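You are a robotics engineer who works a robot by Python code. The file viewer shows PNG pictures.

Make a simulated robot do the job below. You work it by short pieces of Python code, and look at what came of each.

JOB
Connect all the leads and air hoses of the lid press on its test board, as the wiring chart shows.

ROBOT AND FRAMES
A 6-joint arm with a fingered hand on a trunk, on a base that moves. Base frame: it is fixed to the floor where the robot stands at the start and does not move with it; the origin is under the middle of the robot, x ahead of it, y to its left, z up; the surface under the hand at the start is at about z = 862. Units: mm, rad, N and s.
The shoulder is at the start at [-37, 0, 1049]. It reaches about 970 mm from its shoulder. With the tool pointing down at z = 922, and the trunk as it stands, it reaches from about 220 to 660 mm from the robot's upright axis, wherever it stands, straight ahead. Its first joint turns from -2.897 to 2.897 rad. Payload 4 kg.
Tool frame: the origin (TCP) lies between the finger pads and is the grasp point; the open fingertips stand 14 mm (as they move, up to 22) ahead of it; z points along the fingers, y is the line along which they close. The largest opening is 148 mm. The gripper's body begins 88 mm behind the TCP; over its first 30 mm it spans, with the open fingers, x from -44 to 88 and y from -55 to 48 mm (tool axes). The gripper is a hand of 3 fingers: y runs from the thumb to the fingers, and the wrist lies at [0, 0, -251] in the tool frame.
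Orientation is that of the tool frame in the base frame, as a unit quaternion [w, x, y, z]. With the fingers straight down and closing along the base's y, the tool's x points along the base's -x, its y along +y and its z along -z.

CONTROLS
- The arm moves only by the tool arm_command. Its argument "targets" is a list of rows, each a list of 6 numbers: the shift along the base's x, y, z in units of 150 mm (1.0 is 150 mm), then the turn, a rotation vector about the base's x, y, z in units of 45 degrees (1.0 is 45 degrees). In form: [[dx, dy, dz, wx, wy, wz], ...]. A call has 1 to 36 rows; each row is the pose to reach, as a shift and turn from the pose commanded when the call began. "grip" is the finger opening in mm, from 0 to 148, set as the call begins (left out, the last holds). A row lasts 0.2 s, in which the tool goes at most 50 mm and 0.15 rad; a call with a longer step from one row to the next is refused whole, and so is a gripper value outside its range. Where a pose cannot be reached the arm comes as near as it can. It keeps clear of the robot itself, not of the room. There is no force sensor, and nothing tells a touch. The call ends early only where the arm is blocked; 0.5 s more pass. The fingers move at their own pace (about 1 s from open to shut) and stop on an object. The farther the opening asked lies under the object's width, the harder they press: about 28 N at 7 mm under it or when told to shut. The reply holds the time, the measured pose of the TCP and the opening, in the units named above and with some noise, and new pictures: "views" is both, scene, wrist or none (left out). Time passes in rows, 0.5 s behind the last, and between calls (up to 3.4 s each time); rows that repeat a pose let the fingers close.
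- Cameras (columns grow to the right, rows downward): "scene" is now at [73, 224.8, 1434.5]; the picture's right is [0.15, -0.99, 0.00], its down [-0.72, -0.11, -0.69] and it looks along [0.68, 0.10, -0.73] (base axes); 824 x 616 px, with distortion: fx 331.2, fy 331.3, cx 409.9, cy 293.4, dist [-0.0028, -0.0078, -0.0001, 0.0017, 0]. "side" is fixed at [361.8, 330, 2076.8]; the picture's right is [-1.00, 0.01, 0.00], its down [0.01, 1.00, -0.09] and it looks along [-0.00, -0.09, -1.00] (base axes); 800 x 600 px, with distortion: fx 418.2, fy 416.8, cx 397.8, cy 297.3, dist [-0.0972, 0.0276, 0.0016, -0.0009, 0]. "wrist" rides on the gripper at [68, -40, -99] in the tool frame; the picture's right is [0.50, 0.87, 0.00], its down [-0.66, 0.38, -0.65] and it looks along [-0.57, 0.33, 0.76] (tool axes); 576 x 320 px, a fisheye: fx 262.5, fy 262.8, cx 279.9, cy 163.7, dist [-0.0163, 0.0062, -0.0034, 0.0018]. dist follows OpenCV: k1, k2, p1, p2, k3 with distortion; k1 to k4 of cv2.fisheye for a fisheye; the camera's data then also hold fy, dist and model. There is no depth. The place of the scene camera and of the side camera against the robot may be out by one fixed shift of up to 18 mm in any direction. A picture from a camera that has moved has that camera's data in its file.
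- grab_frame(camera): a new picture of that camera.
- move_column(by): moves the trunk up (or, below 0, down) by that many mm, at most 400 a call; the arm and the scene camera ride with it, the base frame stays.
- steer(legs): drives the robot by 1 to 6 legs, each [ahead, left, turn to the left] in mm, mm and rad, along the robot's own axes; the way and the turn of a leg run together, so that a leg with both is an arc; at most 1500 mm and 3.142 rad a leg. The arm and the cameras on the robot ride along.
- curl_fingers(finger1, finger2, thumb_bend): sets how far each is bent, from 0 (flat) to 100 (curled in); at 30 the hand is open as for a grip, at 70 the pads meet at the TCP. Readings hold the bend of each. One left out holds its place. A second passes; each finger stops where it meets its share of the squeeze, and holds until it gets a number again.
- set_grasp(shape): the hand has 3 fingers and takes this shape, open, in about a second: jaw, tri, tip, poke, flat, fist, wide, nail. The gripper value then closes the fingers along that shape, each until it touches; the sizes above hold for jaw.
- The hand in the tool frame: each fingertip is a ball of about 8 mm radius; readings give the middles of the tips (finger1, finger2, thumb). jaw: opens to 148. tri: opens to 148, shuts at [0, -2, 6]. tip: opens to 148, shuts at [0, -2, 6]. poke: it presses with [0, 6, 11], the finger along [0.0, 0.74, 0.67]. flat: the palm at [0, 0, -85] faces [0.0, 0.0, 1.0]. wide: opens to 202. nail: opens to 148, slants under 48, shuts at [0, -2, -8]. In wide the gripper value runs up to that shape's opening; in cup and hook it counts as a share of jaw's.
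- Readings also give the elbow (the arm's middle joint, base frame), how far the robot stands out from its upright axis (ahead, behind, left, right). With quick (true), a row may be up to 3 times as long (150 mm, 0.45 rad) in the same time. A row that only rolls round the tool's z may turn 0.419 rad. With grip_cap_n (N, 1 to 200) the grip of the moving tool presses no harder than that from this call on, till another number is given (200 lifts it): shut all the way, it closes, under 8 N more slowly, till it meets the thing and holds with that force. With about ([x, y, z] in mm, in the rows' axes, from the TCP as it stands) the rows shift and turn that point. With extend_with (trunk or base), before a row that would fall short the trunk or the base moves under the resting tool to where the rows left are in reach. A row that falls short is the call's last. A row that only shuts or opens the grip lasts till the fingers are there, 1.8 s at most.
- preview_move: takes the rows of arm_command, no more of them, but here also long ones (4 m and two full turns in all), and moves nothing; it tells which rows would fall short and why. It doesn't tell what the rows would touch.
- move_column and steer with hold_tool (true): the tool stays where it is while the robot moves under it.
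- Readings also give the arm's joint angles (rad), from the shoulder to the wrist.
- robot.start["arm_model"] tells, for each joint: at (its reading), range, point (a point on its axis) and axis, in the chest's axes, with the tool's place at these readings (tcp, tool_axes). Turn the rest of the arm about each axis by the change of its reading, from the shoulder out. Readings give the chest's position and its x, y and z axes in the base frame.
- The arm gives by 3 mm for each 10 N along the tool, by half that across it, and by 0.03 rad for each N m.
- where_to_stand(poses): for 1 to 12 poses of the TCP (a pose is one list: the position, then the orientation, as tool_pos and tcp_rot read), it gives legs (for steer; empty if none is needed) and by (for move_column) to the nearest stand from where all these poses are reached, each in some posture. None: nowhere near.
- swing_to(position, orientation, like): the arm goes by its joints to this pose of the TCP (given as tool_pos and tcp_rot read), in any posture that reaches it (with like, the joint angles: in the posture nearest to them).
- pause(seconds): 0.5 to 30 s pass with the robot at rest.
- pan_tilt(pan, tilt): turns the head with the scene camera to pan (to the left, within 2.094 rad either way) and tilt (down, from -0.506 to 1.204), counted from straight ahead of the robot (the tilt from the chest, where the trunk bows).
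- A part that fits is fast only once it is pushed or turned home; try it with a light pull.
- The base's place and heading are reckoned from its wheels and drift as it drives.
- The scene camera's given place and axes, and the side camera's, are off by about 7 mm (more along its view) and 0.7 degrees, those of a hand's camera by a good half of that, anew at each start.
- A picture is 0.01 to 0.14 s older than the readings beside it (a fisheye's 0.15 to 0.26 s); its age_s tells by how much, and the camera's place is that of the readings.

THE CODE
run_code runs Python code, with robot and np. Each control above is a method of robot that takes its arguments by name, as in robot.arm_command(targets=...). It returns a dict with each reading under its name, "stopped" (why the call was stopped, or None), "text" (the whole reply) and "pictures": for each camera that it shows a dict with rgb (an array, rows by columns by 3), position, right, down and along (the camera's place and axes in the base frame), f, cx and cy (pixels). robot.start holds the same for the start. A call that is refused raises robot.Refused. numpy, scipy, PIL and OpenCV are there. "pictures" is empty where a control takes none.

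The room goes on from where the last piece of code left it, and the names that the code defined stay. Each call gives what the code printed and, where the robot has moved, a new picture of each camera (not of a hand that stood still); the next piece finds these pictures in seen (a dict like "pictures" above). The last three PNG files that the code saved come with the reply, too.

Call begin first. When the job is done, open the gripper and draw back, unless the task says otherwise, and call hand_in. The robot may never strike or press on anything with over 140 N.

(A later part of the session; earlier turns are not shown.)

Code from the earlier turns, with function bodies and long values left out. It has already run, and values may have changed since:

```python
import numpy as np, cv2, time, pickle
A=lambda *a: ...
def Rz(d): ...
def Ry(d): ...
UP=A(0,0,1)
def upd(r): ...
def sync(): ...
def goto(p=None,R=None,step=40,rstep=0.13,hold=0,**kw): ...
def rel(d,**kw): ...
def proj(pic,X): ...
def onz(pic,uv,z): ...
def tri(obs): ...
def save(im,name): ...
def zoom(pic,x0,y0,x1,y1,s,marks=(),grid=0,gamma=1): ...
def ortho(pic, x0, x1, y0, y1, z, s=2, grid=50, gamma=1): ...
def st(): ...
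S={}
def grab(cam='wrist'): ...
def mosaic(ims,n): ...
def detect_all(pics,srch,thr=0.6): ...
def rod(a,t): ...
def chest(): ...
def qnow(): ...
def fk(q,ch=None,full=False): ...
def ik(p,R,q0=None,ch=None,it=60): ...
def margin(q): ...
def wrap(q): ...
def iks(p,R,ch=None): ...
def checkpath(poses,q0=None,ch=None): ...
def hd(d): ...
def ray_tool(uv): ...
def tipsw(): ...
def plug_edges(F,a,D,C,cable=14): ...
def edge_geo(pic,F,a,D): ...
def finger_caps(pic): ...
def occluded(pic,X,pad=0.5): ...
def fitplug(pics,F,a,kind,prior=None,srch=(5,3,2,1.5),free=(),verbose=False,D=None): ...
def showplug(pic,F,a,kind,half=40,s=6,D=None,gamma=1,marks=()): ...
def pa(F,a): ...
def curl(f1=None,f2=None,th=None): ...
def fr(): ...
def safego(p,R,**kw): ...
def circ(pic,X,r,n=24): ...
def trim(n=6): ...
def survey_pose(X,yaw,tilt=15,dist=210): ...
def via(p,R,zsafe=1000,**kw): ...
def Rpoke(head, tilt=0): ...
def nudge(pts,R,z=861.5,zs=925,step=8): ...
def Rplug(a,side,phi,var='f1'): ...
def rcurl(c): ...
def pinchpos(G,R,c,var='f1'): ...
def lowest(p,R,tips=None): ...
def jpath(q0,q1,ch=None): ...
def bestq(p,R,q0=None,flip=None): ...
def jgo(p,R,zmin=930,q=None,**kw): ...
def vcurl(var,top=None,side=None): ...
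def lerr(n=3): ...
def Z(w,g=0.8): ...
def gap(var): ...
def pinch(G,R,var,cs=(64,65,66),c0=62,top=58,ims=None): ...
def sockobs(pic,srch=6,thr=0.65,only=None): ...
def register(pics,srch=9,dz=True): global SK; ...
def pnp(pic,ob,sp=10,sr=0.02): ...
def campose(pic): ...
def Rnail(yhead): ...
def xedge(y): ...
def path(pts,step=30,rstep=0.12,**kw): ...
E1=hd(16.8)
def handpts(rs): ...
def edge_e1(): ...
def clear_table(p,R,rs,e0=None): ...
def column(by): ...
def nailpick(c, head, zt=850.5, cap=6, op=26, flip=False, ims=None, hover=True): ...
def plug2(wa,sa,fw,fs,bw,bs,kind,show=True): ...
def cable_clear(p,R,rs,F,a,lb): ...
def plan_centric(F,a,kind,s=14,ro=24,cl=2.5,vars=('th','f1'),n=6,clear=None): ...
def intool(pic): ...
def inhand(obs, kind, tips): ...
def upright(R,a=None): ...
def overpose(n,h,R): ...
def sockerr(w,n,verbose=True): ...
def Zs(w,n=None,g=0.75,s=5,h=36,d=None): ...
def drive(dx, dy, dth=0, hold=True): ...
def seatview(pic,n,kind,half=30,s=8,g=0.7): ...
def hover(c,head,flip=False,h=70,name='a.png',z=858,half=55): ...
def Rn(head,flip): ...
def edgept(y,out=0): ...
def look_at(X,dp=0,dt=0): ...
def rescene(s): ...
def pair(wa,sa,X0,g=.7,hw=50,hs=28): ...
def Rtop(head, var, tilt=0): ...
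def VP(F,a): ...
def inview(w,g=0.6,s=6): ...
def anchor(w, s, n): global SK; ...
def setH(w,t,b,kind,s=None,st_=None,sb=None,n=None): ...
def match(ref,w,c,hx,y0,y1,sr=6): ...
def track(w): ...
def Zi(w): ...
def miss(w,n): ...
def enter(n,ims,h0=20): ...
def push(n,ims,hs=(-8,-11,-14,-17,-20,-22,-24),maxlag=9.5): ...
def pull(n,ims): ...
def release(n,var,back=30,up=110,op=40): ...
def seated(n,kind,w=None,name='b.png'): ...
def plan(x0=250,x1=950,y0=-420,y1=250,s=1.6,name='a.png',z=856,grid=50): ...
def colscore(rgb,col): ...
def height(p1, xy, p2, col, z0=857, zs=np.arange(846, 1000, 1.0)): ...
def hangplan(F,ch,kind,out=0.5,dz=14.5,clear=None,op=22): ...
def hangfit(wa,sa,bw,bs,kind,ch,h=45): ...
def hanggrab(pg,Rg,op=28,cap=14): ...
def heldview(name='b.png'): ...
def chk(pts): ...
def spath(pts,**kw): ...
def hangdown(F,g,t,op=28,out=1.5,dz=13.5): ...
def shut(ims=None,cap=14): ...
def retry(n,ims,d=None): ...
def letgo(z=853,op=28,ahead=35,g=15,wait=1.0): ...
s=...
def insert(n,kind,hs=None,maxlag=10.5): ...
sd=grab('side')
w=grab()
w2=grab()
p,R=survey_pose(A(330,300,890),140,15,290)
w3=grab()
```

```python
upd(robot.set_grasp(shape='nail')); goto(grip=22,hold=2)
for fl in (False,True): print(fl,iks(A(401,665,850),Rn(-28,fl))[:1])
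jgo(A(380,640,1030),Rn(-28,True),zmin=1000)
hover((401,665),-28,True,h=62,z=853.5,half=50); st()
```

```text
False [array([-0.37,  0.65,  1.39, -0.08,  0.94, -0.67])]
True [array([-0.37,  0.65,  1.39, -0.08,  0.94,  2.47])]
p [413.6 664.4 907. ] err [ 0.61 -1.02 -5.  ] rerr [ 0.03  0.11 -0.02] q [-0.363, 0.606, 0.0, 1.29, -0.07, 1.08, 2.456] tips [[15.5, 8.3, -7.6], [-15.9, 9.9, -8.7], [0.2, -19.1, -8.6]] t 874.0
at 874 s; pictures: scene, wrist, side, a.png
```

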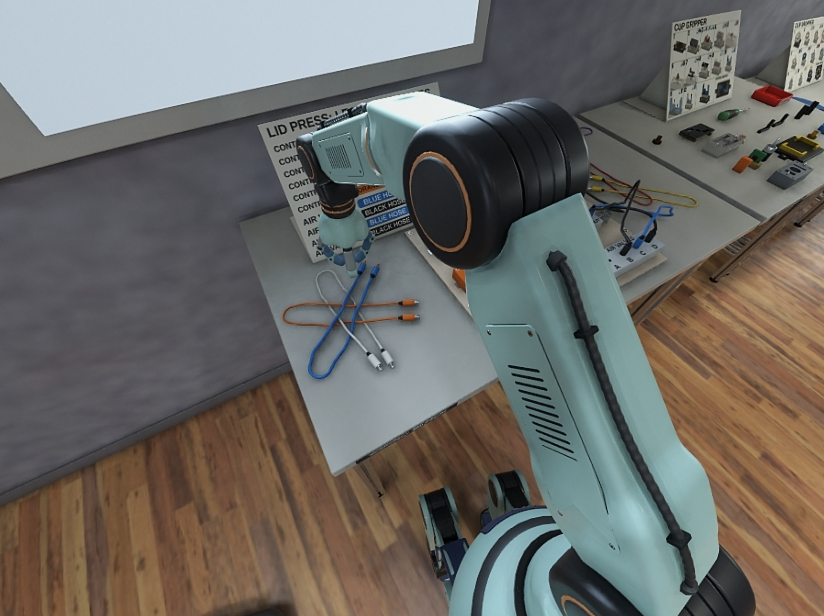

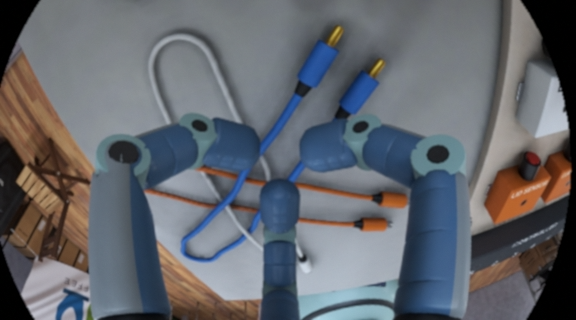

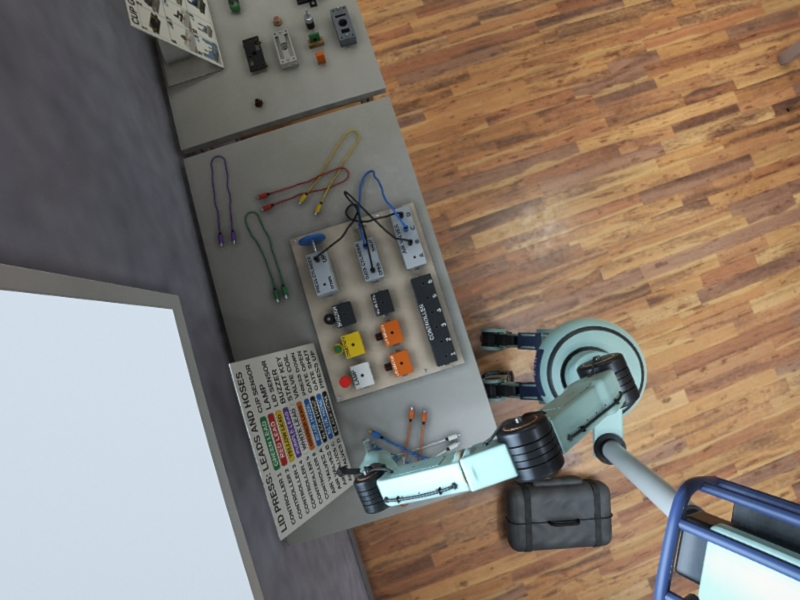

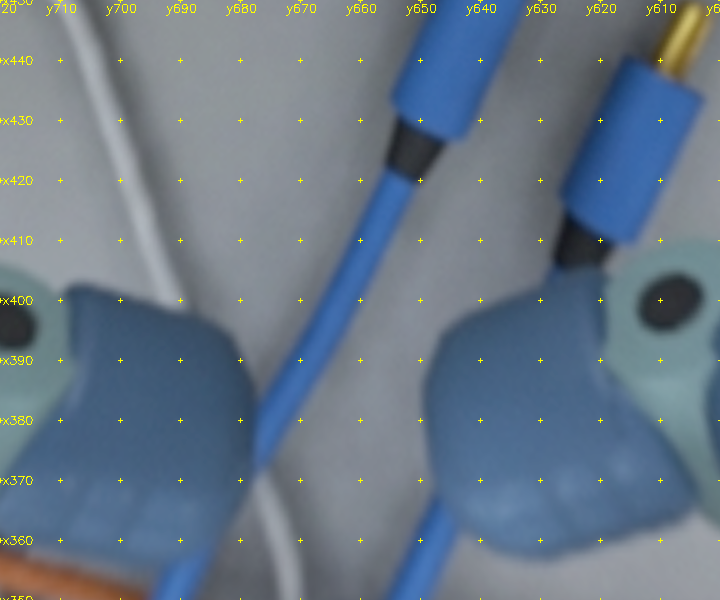

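```python
ims=[]; nailpick((401,663.5),-28,zt=849,flip=True,op=20,cap=7,ims=ims)
rel([0,0,16],step=6,hold=1); ims.append(Z(grab())); fr()
save(mosaic(ims,3),'a.png')
if S['r']['grip_width']>2:
    Rb=Rn(-28,True)
    spath([(A(385,670,980),Rb),(A(320,690,1100),Rb),(A(290,690,1200),Ry(-10)@Rb)],step=20); goto(hold=2)
```

```text
e [ 0.65 -0.43 -2.77] down [-0.89  0.27  1.5 ]
r [17.57 17.85 17.9 ] z [-7.6 -8.3 -8.2] bend [70.0, 70.0, 58.0] world z [858.05 858.83 858.73]
width 5.2
r [10.97 11.8   9.8 ] z [-8.  -7.7 -8.2] bend [73.0, 73.0, 63.0] world z [858.28 857.99 858.52]
r [10.97 11.8   9.8 ] z [-8.  -7.7 -8.2] bend [73.0, 73.0, 63.0] world z [873.88 873.59 874.12]
path True 0.33 0.08 q1min 0.09 [-0.62  0.09  1.31 -0.2   1.45  2.68]
at 886 s; pictures: scene, wrist, side, a.png
```

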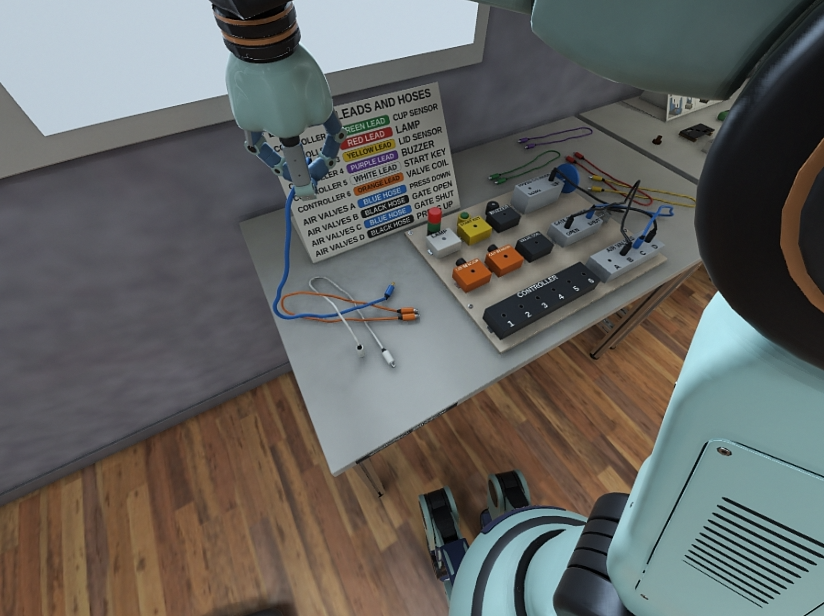

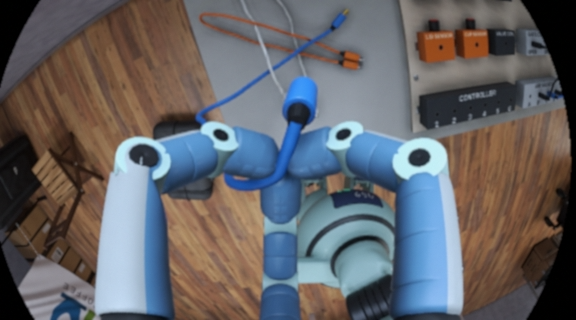

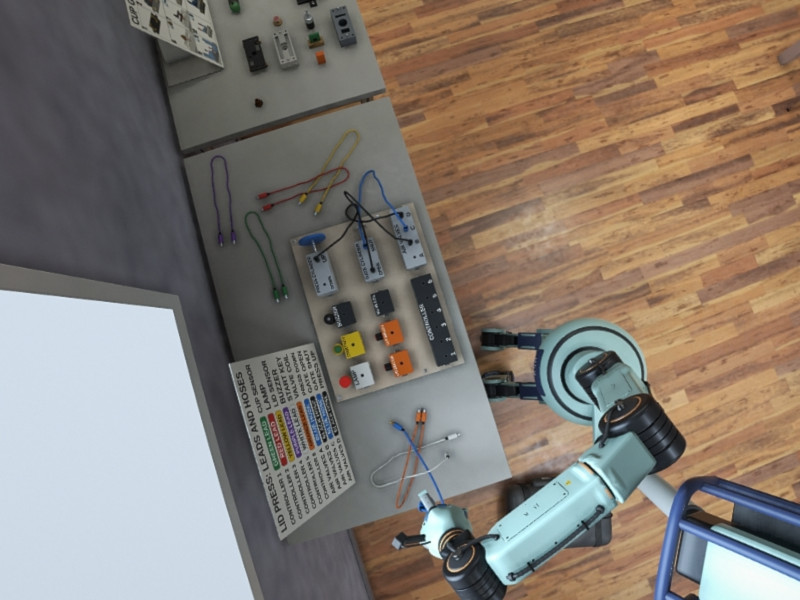

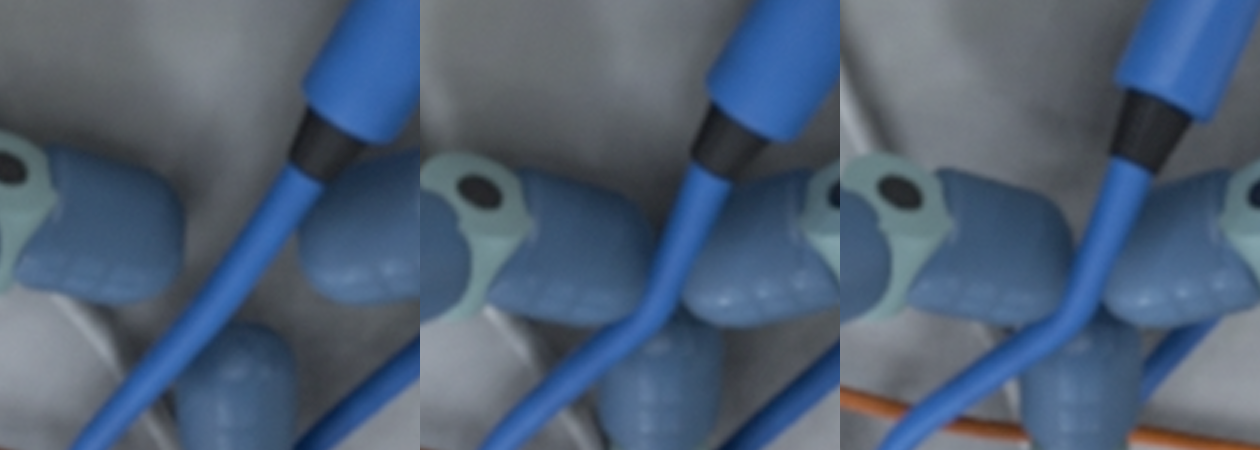

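```python
spath([(A(265,660,1290),Ry(-20)@Rn(0,True)),(A(290,620,1400),Ry(-35)@Rn(20,True))],step=15); goto(hold=4); fr()
s=rescene(grab('scene')); save(zoom(s,260,230,460,400,5,grid=20,gamma=0.9),'a.png')
```

```text
path True 0.44 0.12 q1min -0.11 [-0.68 -0.11  1.07 -0.47  1.52  1.77]
short: err 104.1 mm 0.372 rad
clock: 889.2
tool_pos: [268.3, 652.3, 1303.4]
tcp_rot: [0.006, 0.981, 0.025, 0.192]
grip_width: 4.9
shape: nail
bend: [73.0, 73.0, 63.0]
fingertips: [[9.1, 5.7, -8.8], [-10.0, 5.8, -7.3], [0.1, -9.8, -8.2]]
joint angles: [-0.686, -0.087, 0.0, 1.278, -0.353, 1.499, 2.154]
elbow: [-89.9, 458.5, 1416.2]
out of reach, approached as far as the arm can: row 9 (row 9: the arm would meet the robot's body; short by 12.0 mm and 0.052 rad)
joints allow a turn about the tool's z of: [0.698, -5.061]
trunk travel left (down, up): [-199.0, 118.0]
robot x, y, heading: [-121.4, 451.6, 0.008]
stands out: [436.0, 309.0, 348.0, 260.0]
chest position: [-190.3, 453.4, 1053.1]
chest axes: [[0.9838, 0.0043, -0.1792], [-0.0044, 1.0, 0.0001], [0.1792, 0.0007, 0.9838]]
head pan, tilt: [-0.225, 0.93]
Traceback (most recent call last):
  File "code147", line 2, in <module>
    spath([(A(265,660,1290),Ry(-20)@Rn(0,True)),(A(290,620,1400),Ry(-35)@Rn(20,True))],step=15); goto(hold=4); fr()
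    ~~~~~^^^^^^^^^^^^^^^^^^^^^^^^^^^^^^^^^^^^^^^^^^^^^^^^^^^^^^^^^^^^^^^^^^^^^^^^^^^^^^^^^^^^^^
  File "code118", line 8, in spath
    return path(pts,**kw)
  File "code37", line 8, in path
    return run(ps,**kw)
Stop
at 889 s; pictures: scene, wrist, side
```

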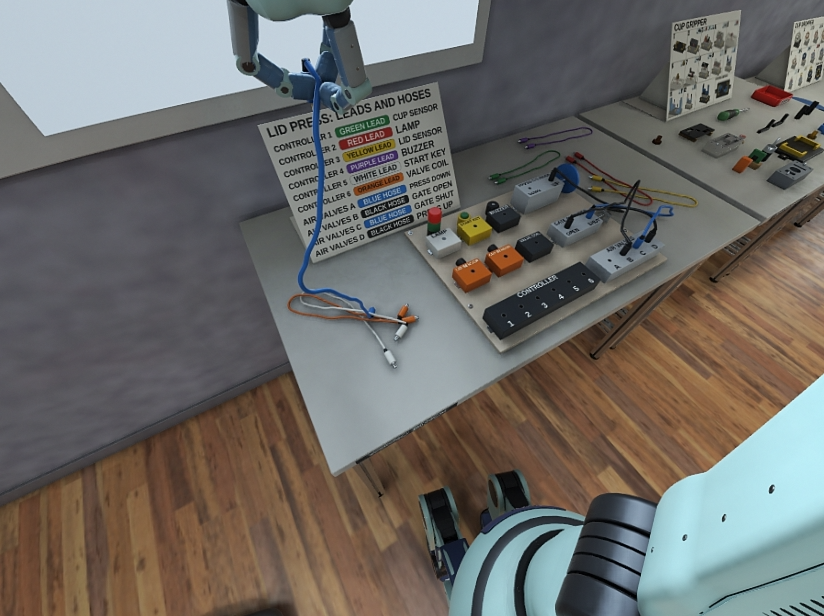

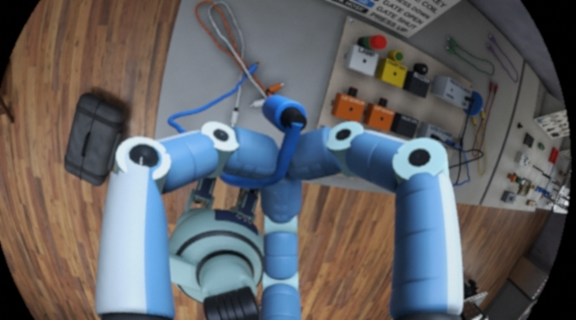

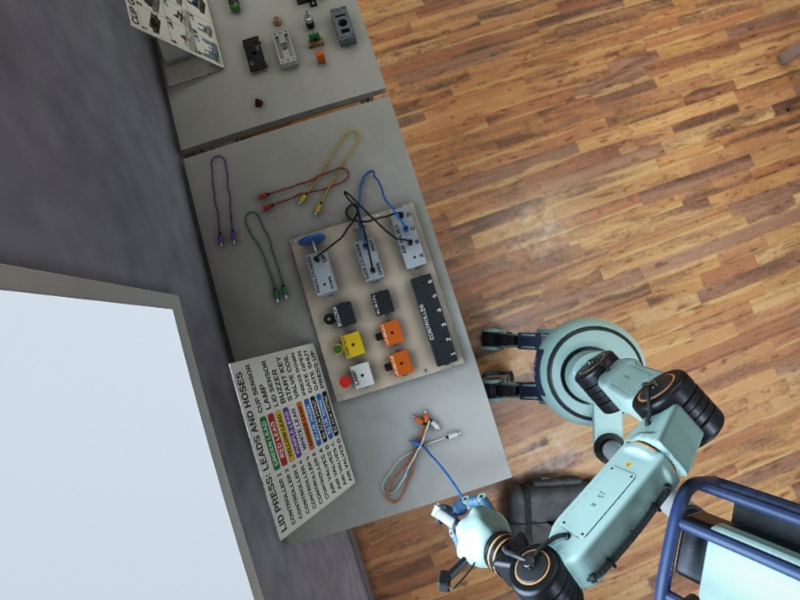

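```python
s=rescene(grab('scene')); w=grab(); sd=grab('side')
save(np.hstack([zoom(s,280,260,430,380,6,grid=20,gamma=0.9),zoom(sd,370,400,470,520,6,grid=20,gamma=0.9)]),'a.png'); save(zoom(w,160,0,320,140,6,gamma=1),'b.png')
```

```text
scene pnp 14 [0.37 0.68 2.32 0.6  1.34 1.14] 0.04
at 893 s; pictures: a.png, b.png
```

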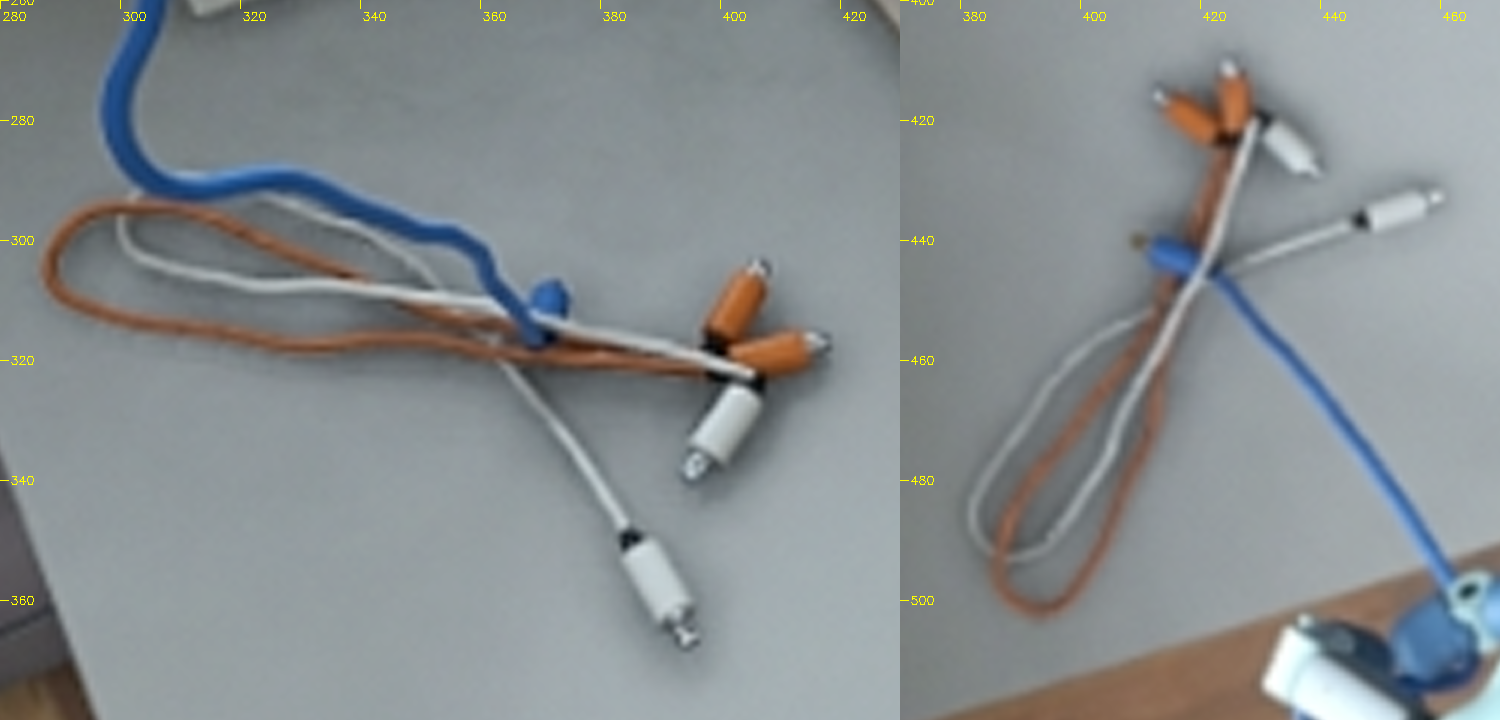

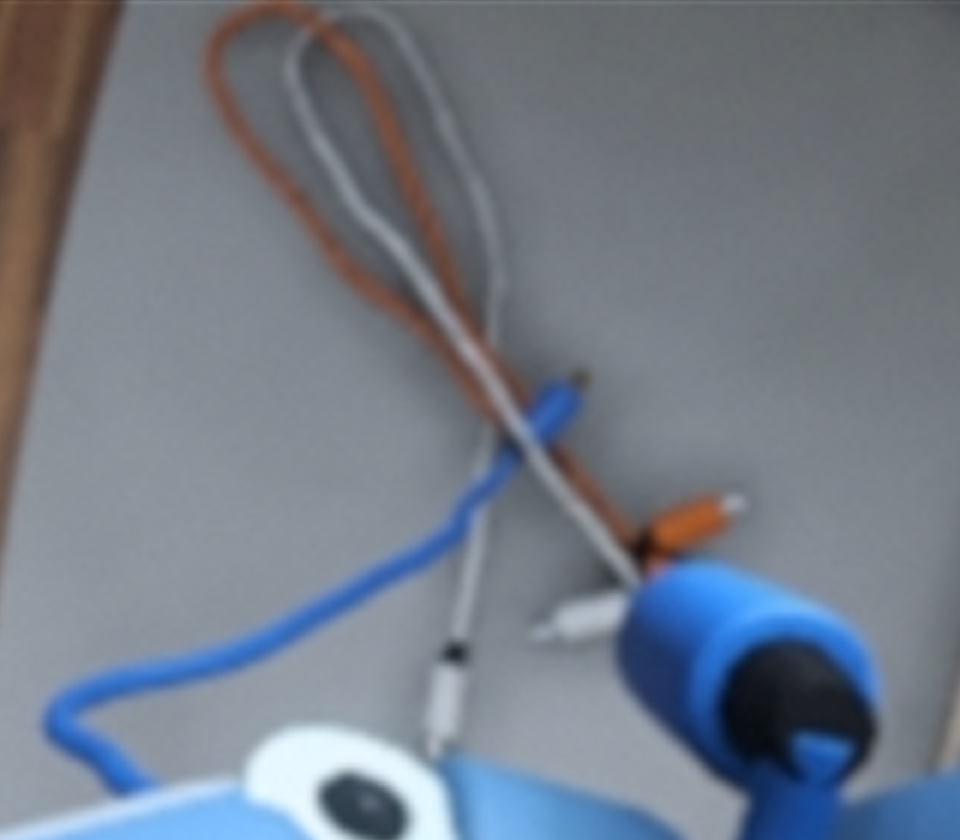

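```python
upd(robot.move_column(by=100)); sync(); st(); print(S['r']['chest position'])
robot.pause(seconds=1)
s=rescene(grab('scene')); w=grab(); sd=grab('side')
save(np.hstack([zoom(s,280,240,430,360,6,grid=20,gamma=0.9),zoom(sd,370,400,470,520,6,grid=20,gamma=0.9)]),'a.png')
```

```text
p [ 268.1  653.4 1403.3] err [0. 0. 0.] rerr [0. 0. 0.] q [-0.648, -0.077, 0.0, 1.354, -0.293, 1.468, 2.145] tips [[9.1, 5.7, -8.8], [-10.0, 5.8, -7.3], [0.1, -9.8, -8.2]] t 895.7
[-168.1, 454.5, 1155.0]
scene pnp 14 [-0.14  1.05  2.04  0.6   1.46  1.11] 0.08
at 897 s; pictures: scene, wrist, side, a.png
```

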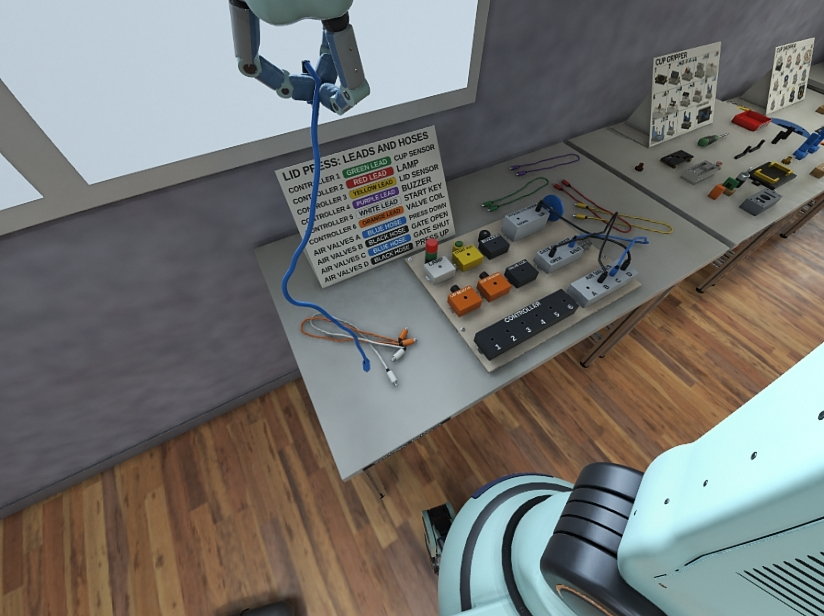

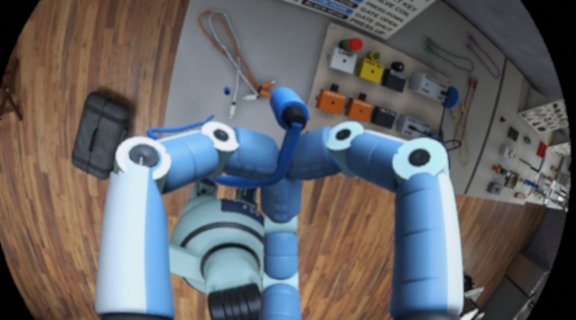

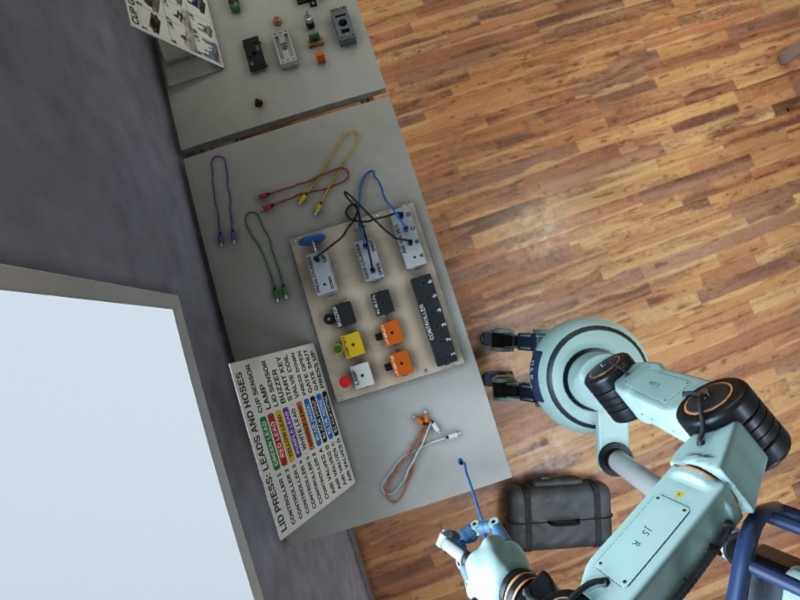

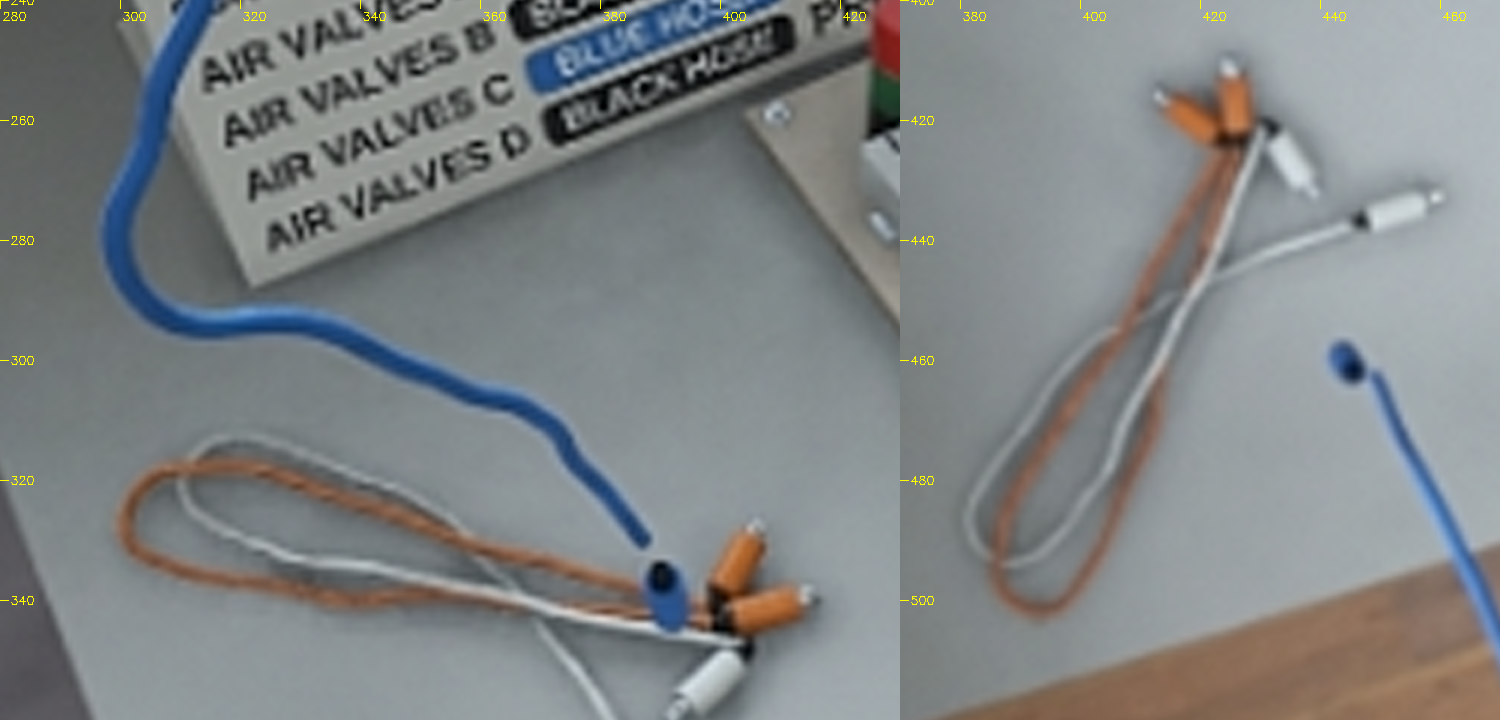

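```python
spath([(A(300,600,1410),Ry(-22)@Rn(60,True)),(A(340,570,1410),Ry(-25)@Rn(130,True)),(A(370,560,1410),Ry(-25)@Rn(195,True))],step=12,rstep=0.07); upd(robot.pause(seconds=4))
s=rescene(grab('scene')); sd=grab('side'); fr()
```

```text
path True 0.54 0.15 q1min -0.08 [-0.29  0.04  1.19 -0.15  1.39 -1.55]
scene pnp 14 [-0.01  1.11  2.11  0.62  1.41  1.09] 0.07
r [ 9.58 11.56  8.9 ] z [-8.7 -7.3 -8.2] bend [74.0, 73.0, 63.0] world z [1414.2  1420.19 1418.57]
at 916 s; pictures: scene, wrist, side
```

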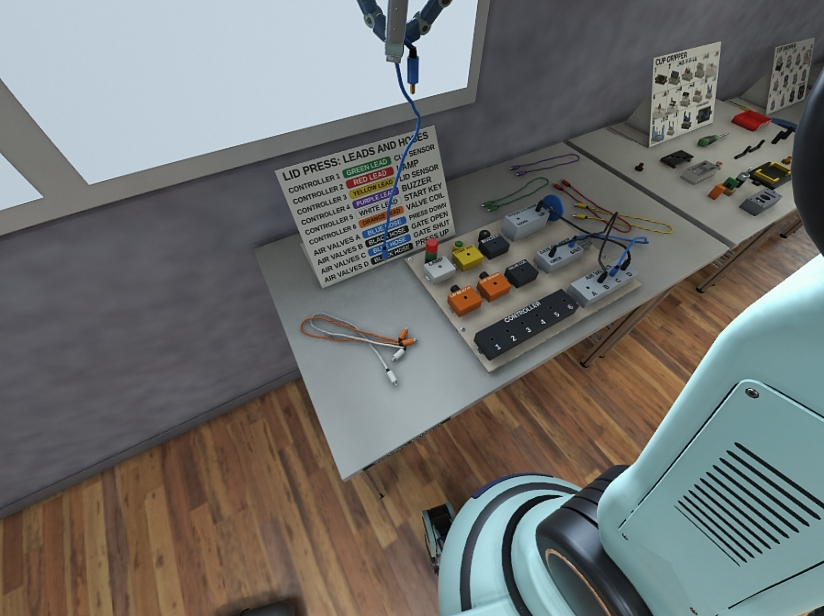

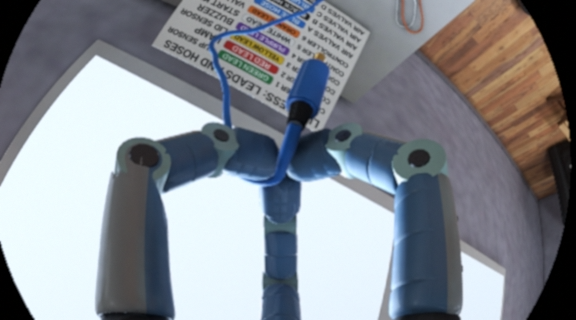

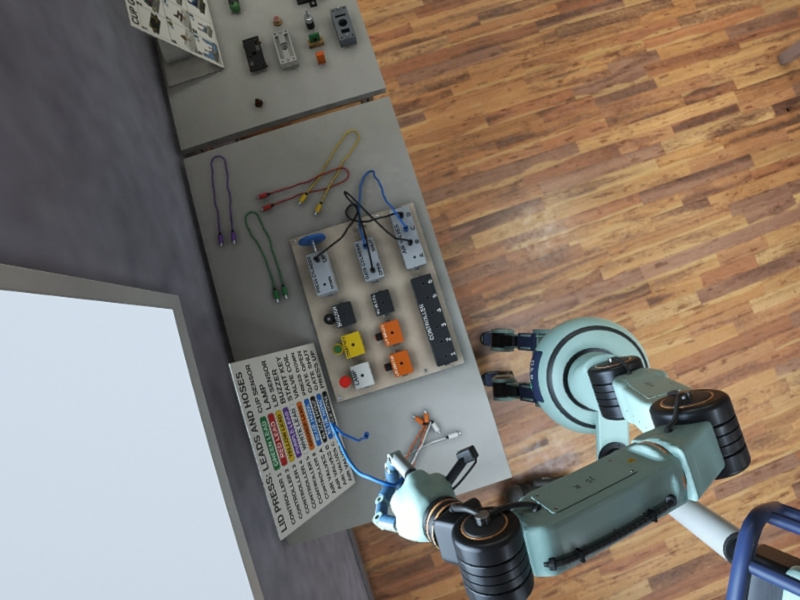

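```python
L,res=tri([(s,(386,258)),(sd,(366,435))]); print(L,res)
d=A(450,570,850)-L; p0=S['cp']+d; print(p0)
Rl=Rn(195,True)
spath([(S['cp']+d*A(1,1,0.5),Ry(-25)@Rl),(p0+A(0,0,8),Ry(-22)@Rl),(A(p0[0]-50,560,p0[2]-70),Ry(-15)@Rl),(A(250,550,1150),Ry(-5)@Rl)],step=14); goto(hold=2)
```

```text
[441.72 585.82 980.2 ] [3.72 3.72]
[ 378.28  544.18 1279.8 ]
path True 0.56 0.13 q1min -0.06 [-0.27 -0.06  2.01 -0.06  1.01 -1.53]
at 922 s; pictures: scene, wrist, side
```

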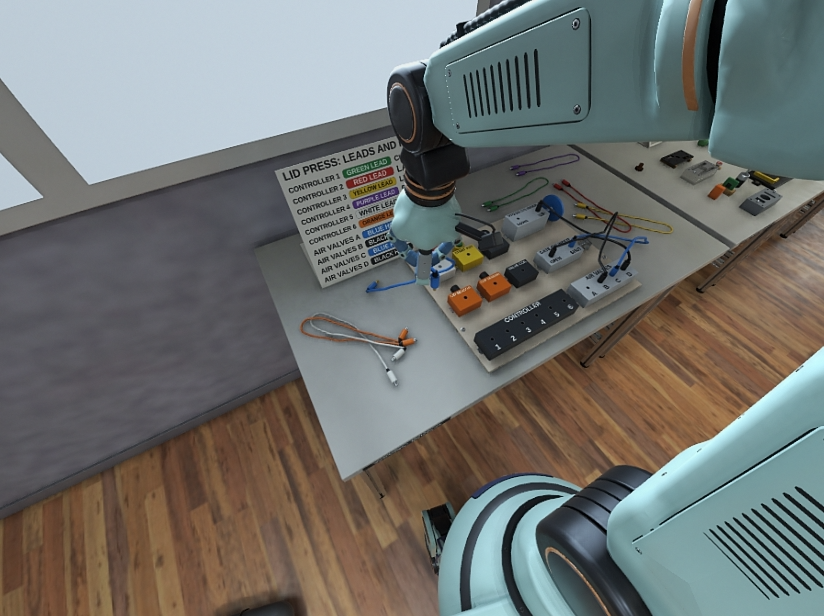

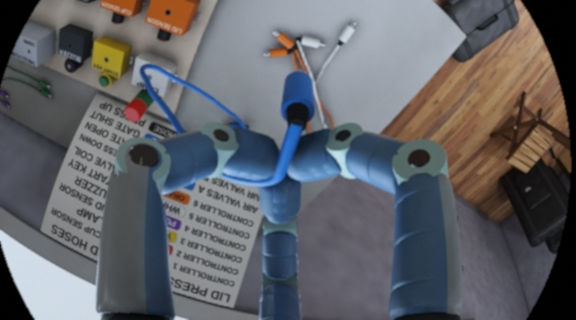

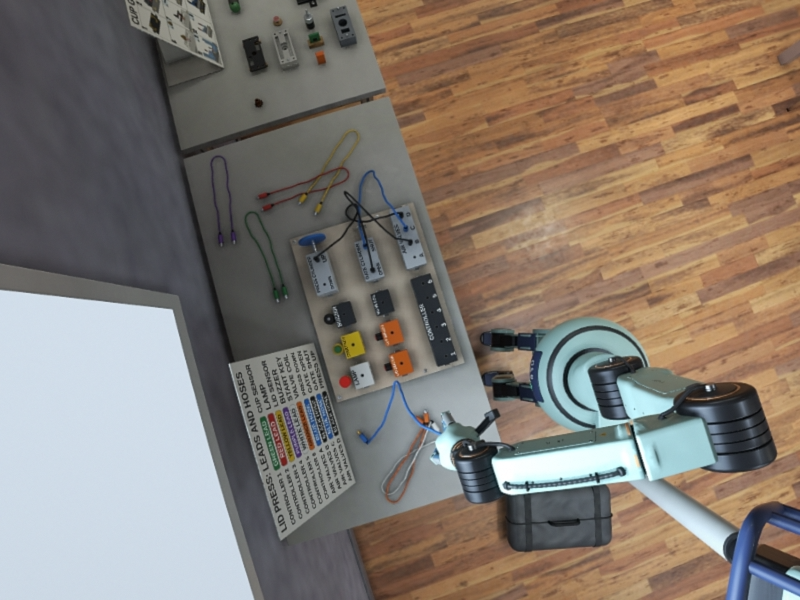

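```python
column(-100); drive(-130,70)
pe=edgept(490,28); Rl=Rn(188,True)
spath([(A(170,510,1040),Rl),(pe+A(10,0,940),Rl),(pe+A(0,0,864),Rl)],step=14); goto(hold=2); look_at([200,480,850]); fr()
```

```text
[-190.1, 452.1, 1052.4] [-199.0, 118.0]
[-256.3, 526.7, -0.002] [249.7, 547.9, 1151.0] [-0.051, 0.194, 0.0, 1.257, -0.014, 1.421, -1.775]
path True 0.3 0.15 q1min 0.01 [ 0.12  0.15  2.26  0.04  0.55 -1.86]
r [ 9.58 11.34  8.9 ] z [-8.7 -8.1 -8.2] bend [74.0, 73.0, 63.0] world z [871.11 870.51 870.58]
at 940 s; pictures: scene, wrist, side
```

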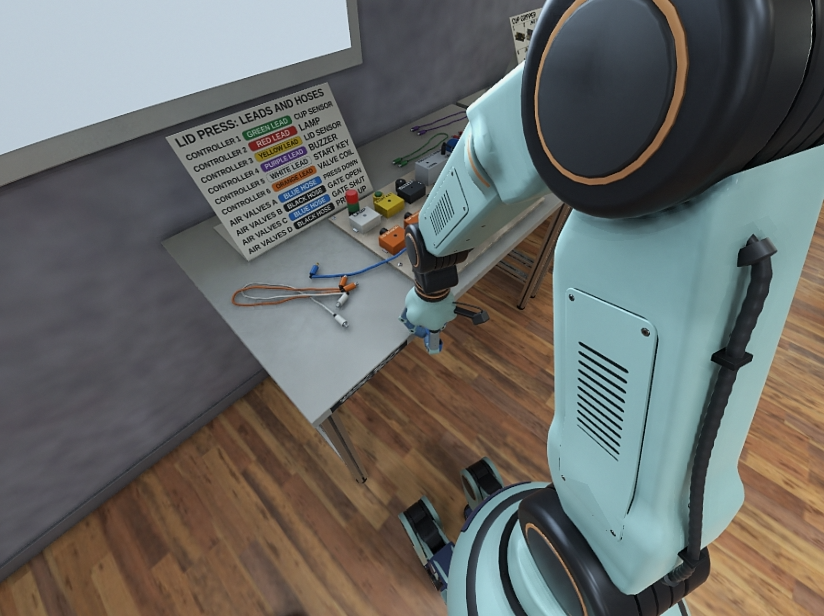

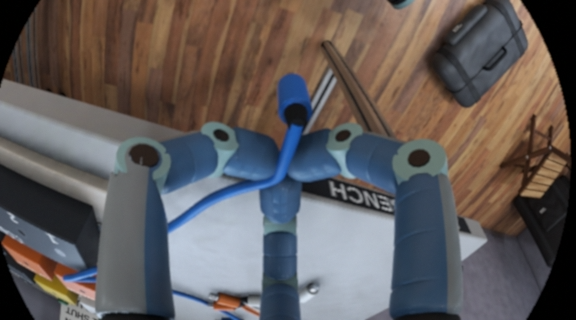

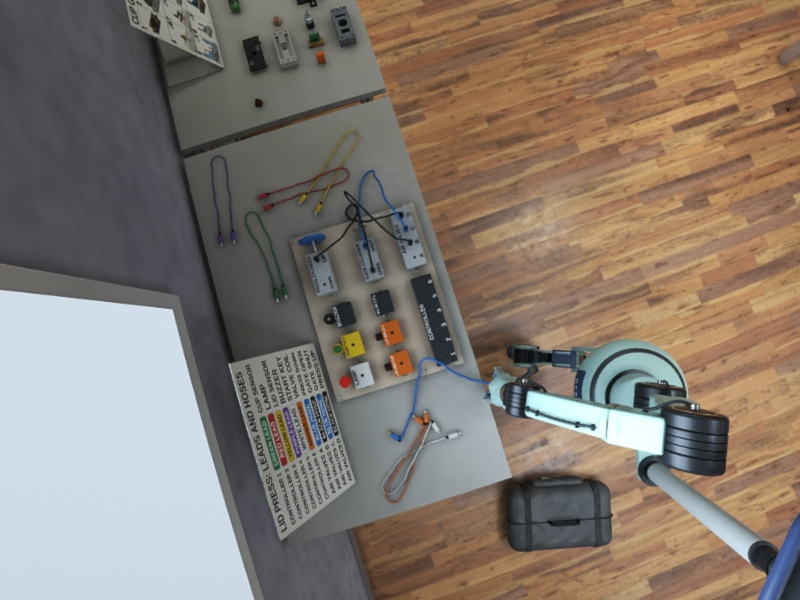

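```python
wa,sa=letgo(z=852,ahead=18,g=5)
```

```text
scene pnp 8 [ 2.07 -0.06  0.21  0.35  1.32  1.75] 0.06
at 949 s; pictures: scene, wrist, side, a.png
```

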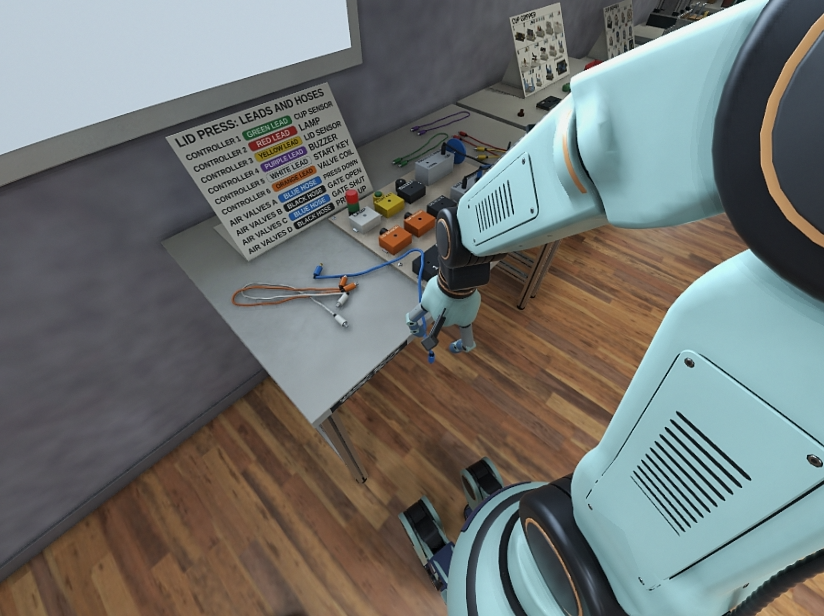

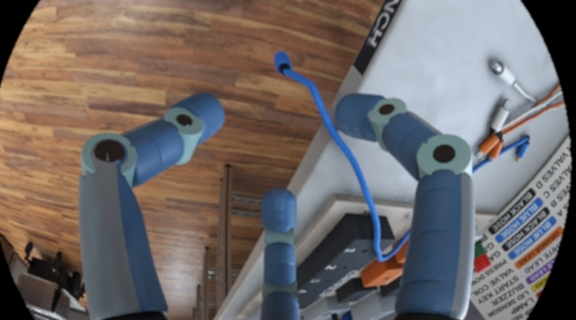

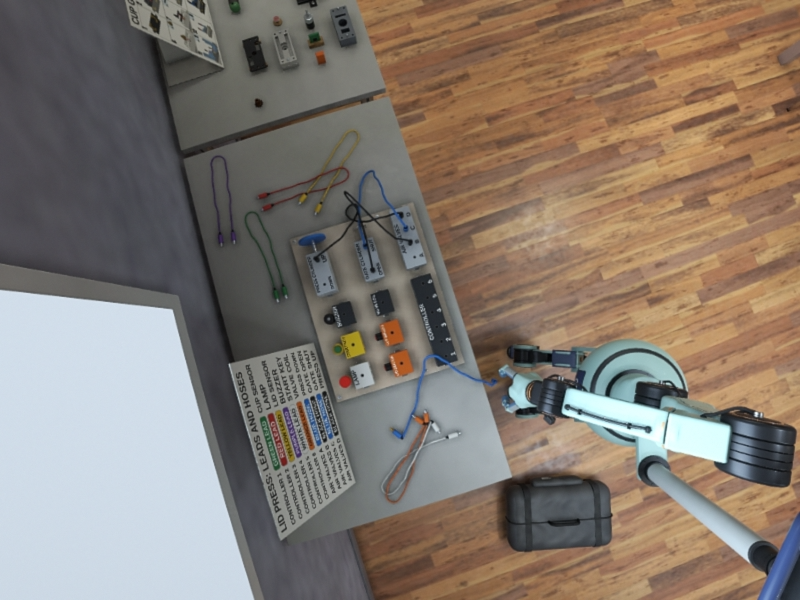

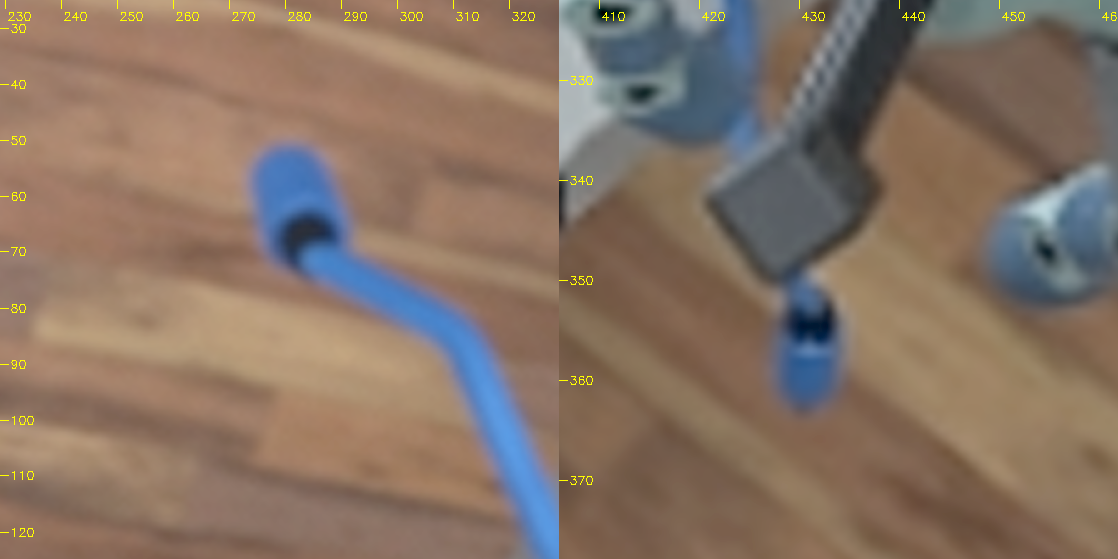

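```python
src='''
def blob(pic,X,col,r=26):
    # centre of the coloured plug near the expected place X
    c=proj(pic,X)[0]; x0,y0=int(c[0]-r),int(c[1]-r); v=colscore(zoom(pic,x0,y0,x0+2*r,y0+2*r,1),col)
    k=max(3,int(round(262*9/np.linalg.norm(campose(pic)[0]-X)))|1)
    v=cv2.morphologyEx(v,cv2.MORPH_OPEN,cv2.getStructuringElement(cv2.MORPH_ELLIPSE,(k,k))); m=(v>0.5*(v.max()+np.median(v))).astype(np.uint8)
    n,lab,stt,cen=cv2.connectedComponentsWithStats(m); i=1+np.argmax(stt[1:,4]); return cen[i]+[x0,y0]
'''
exec(src); open('lib16.py','a').write(src)
sd=grab('side'); B,res=tri([(wa,(283.3,66)),(sa,(431.3,354.8)),(sd,(494,383))]); print(B,res)
R0=S['cR']; safego(S['cp']+A(0,45,-10),Rz(25)@R0,hold=3); wb=grab()
ca,cb=blob(wa,B-A(0,0,10),'blue'),blob(wb,B-A(0,0,10),'blue',34); M,res=tri([(wa,ca),(wb,cb)]); print(ca,cb,M,res)
F,a,_=fitplug([wa,wb],M-A(0,0,13),-UP,'hose',prior=VP,srch=(5,3,2,1.5),verbose=True); print(pa(F,a),'out',edge_e1()-F@E1)
save(np.hstack([showplug(wa,F,a,'hose'),showplug(wb,F,a,'hose')]),'a.png')
```

```text
[ 65.68 479.46 801.4 ] [1.48 1.2  1.91]
[281.01  58.41] [211.8  113.69] [ 24.17 503.88 895.63] [6.59 6.59]
cost 10.9 n 36 {}
F [ 19.08 508.97 891.9 ] heading 179.6 pitch -85.4 out 75.9380602737275
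at 950 s; pictures: scene, wrist, side, a.png
```

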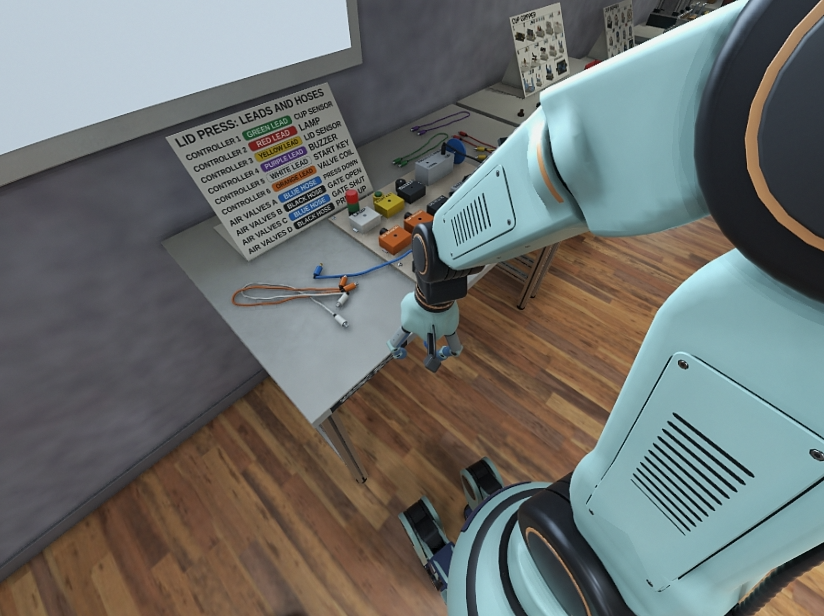

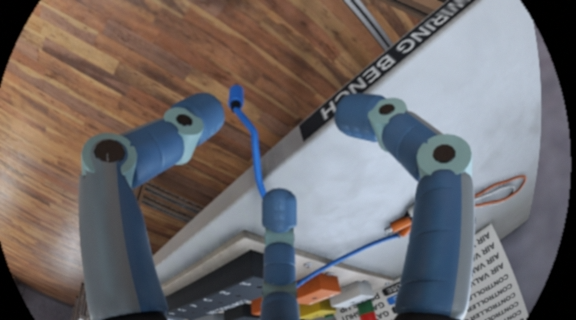

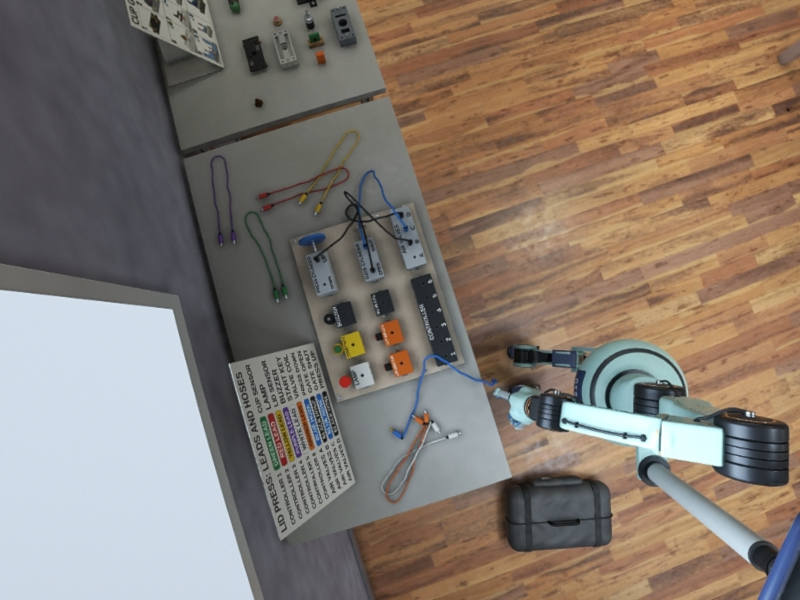

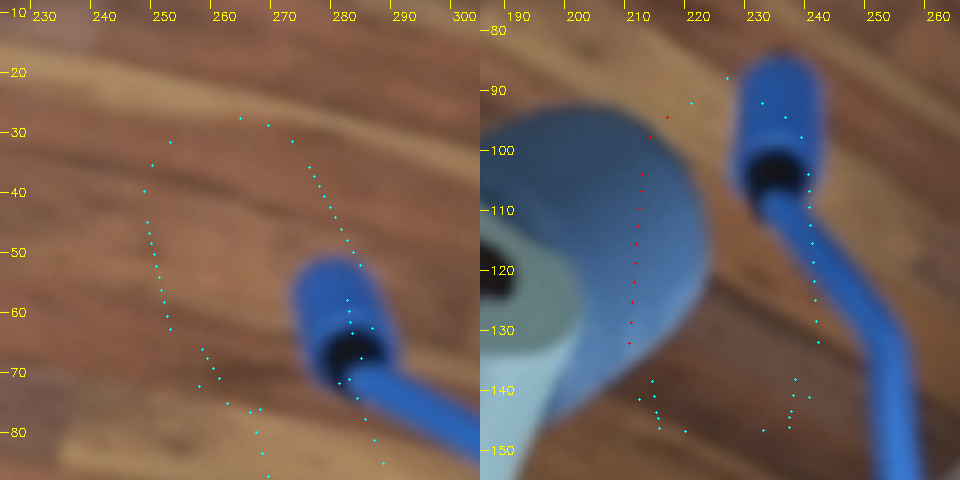

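```python
F,a=hangfit(wa,wb,(283.3,66),(235.3,103.8),'hose',5,h=52)
```

```text
[ 67.43 476.49 796.83] [0.19 0.19]
F [ 67.98 476.3  773.17] heading -95.1 pitch -89.4 out 38.6
gap 15 tilt -7 clear 8.7
cost 17.5 n 85 {}
F [ 66.33 477.84 776.22] heading -38.1 pitch -88.8
at 952 s; pictures: scene, wrist, side, a.png
```

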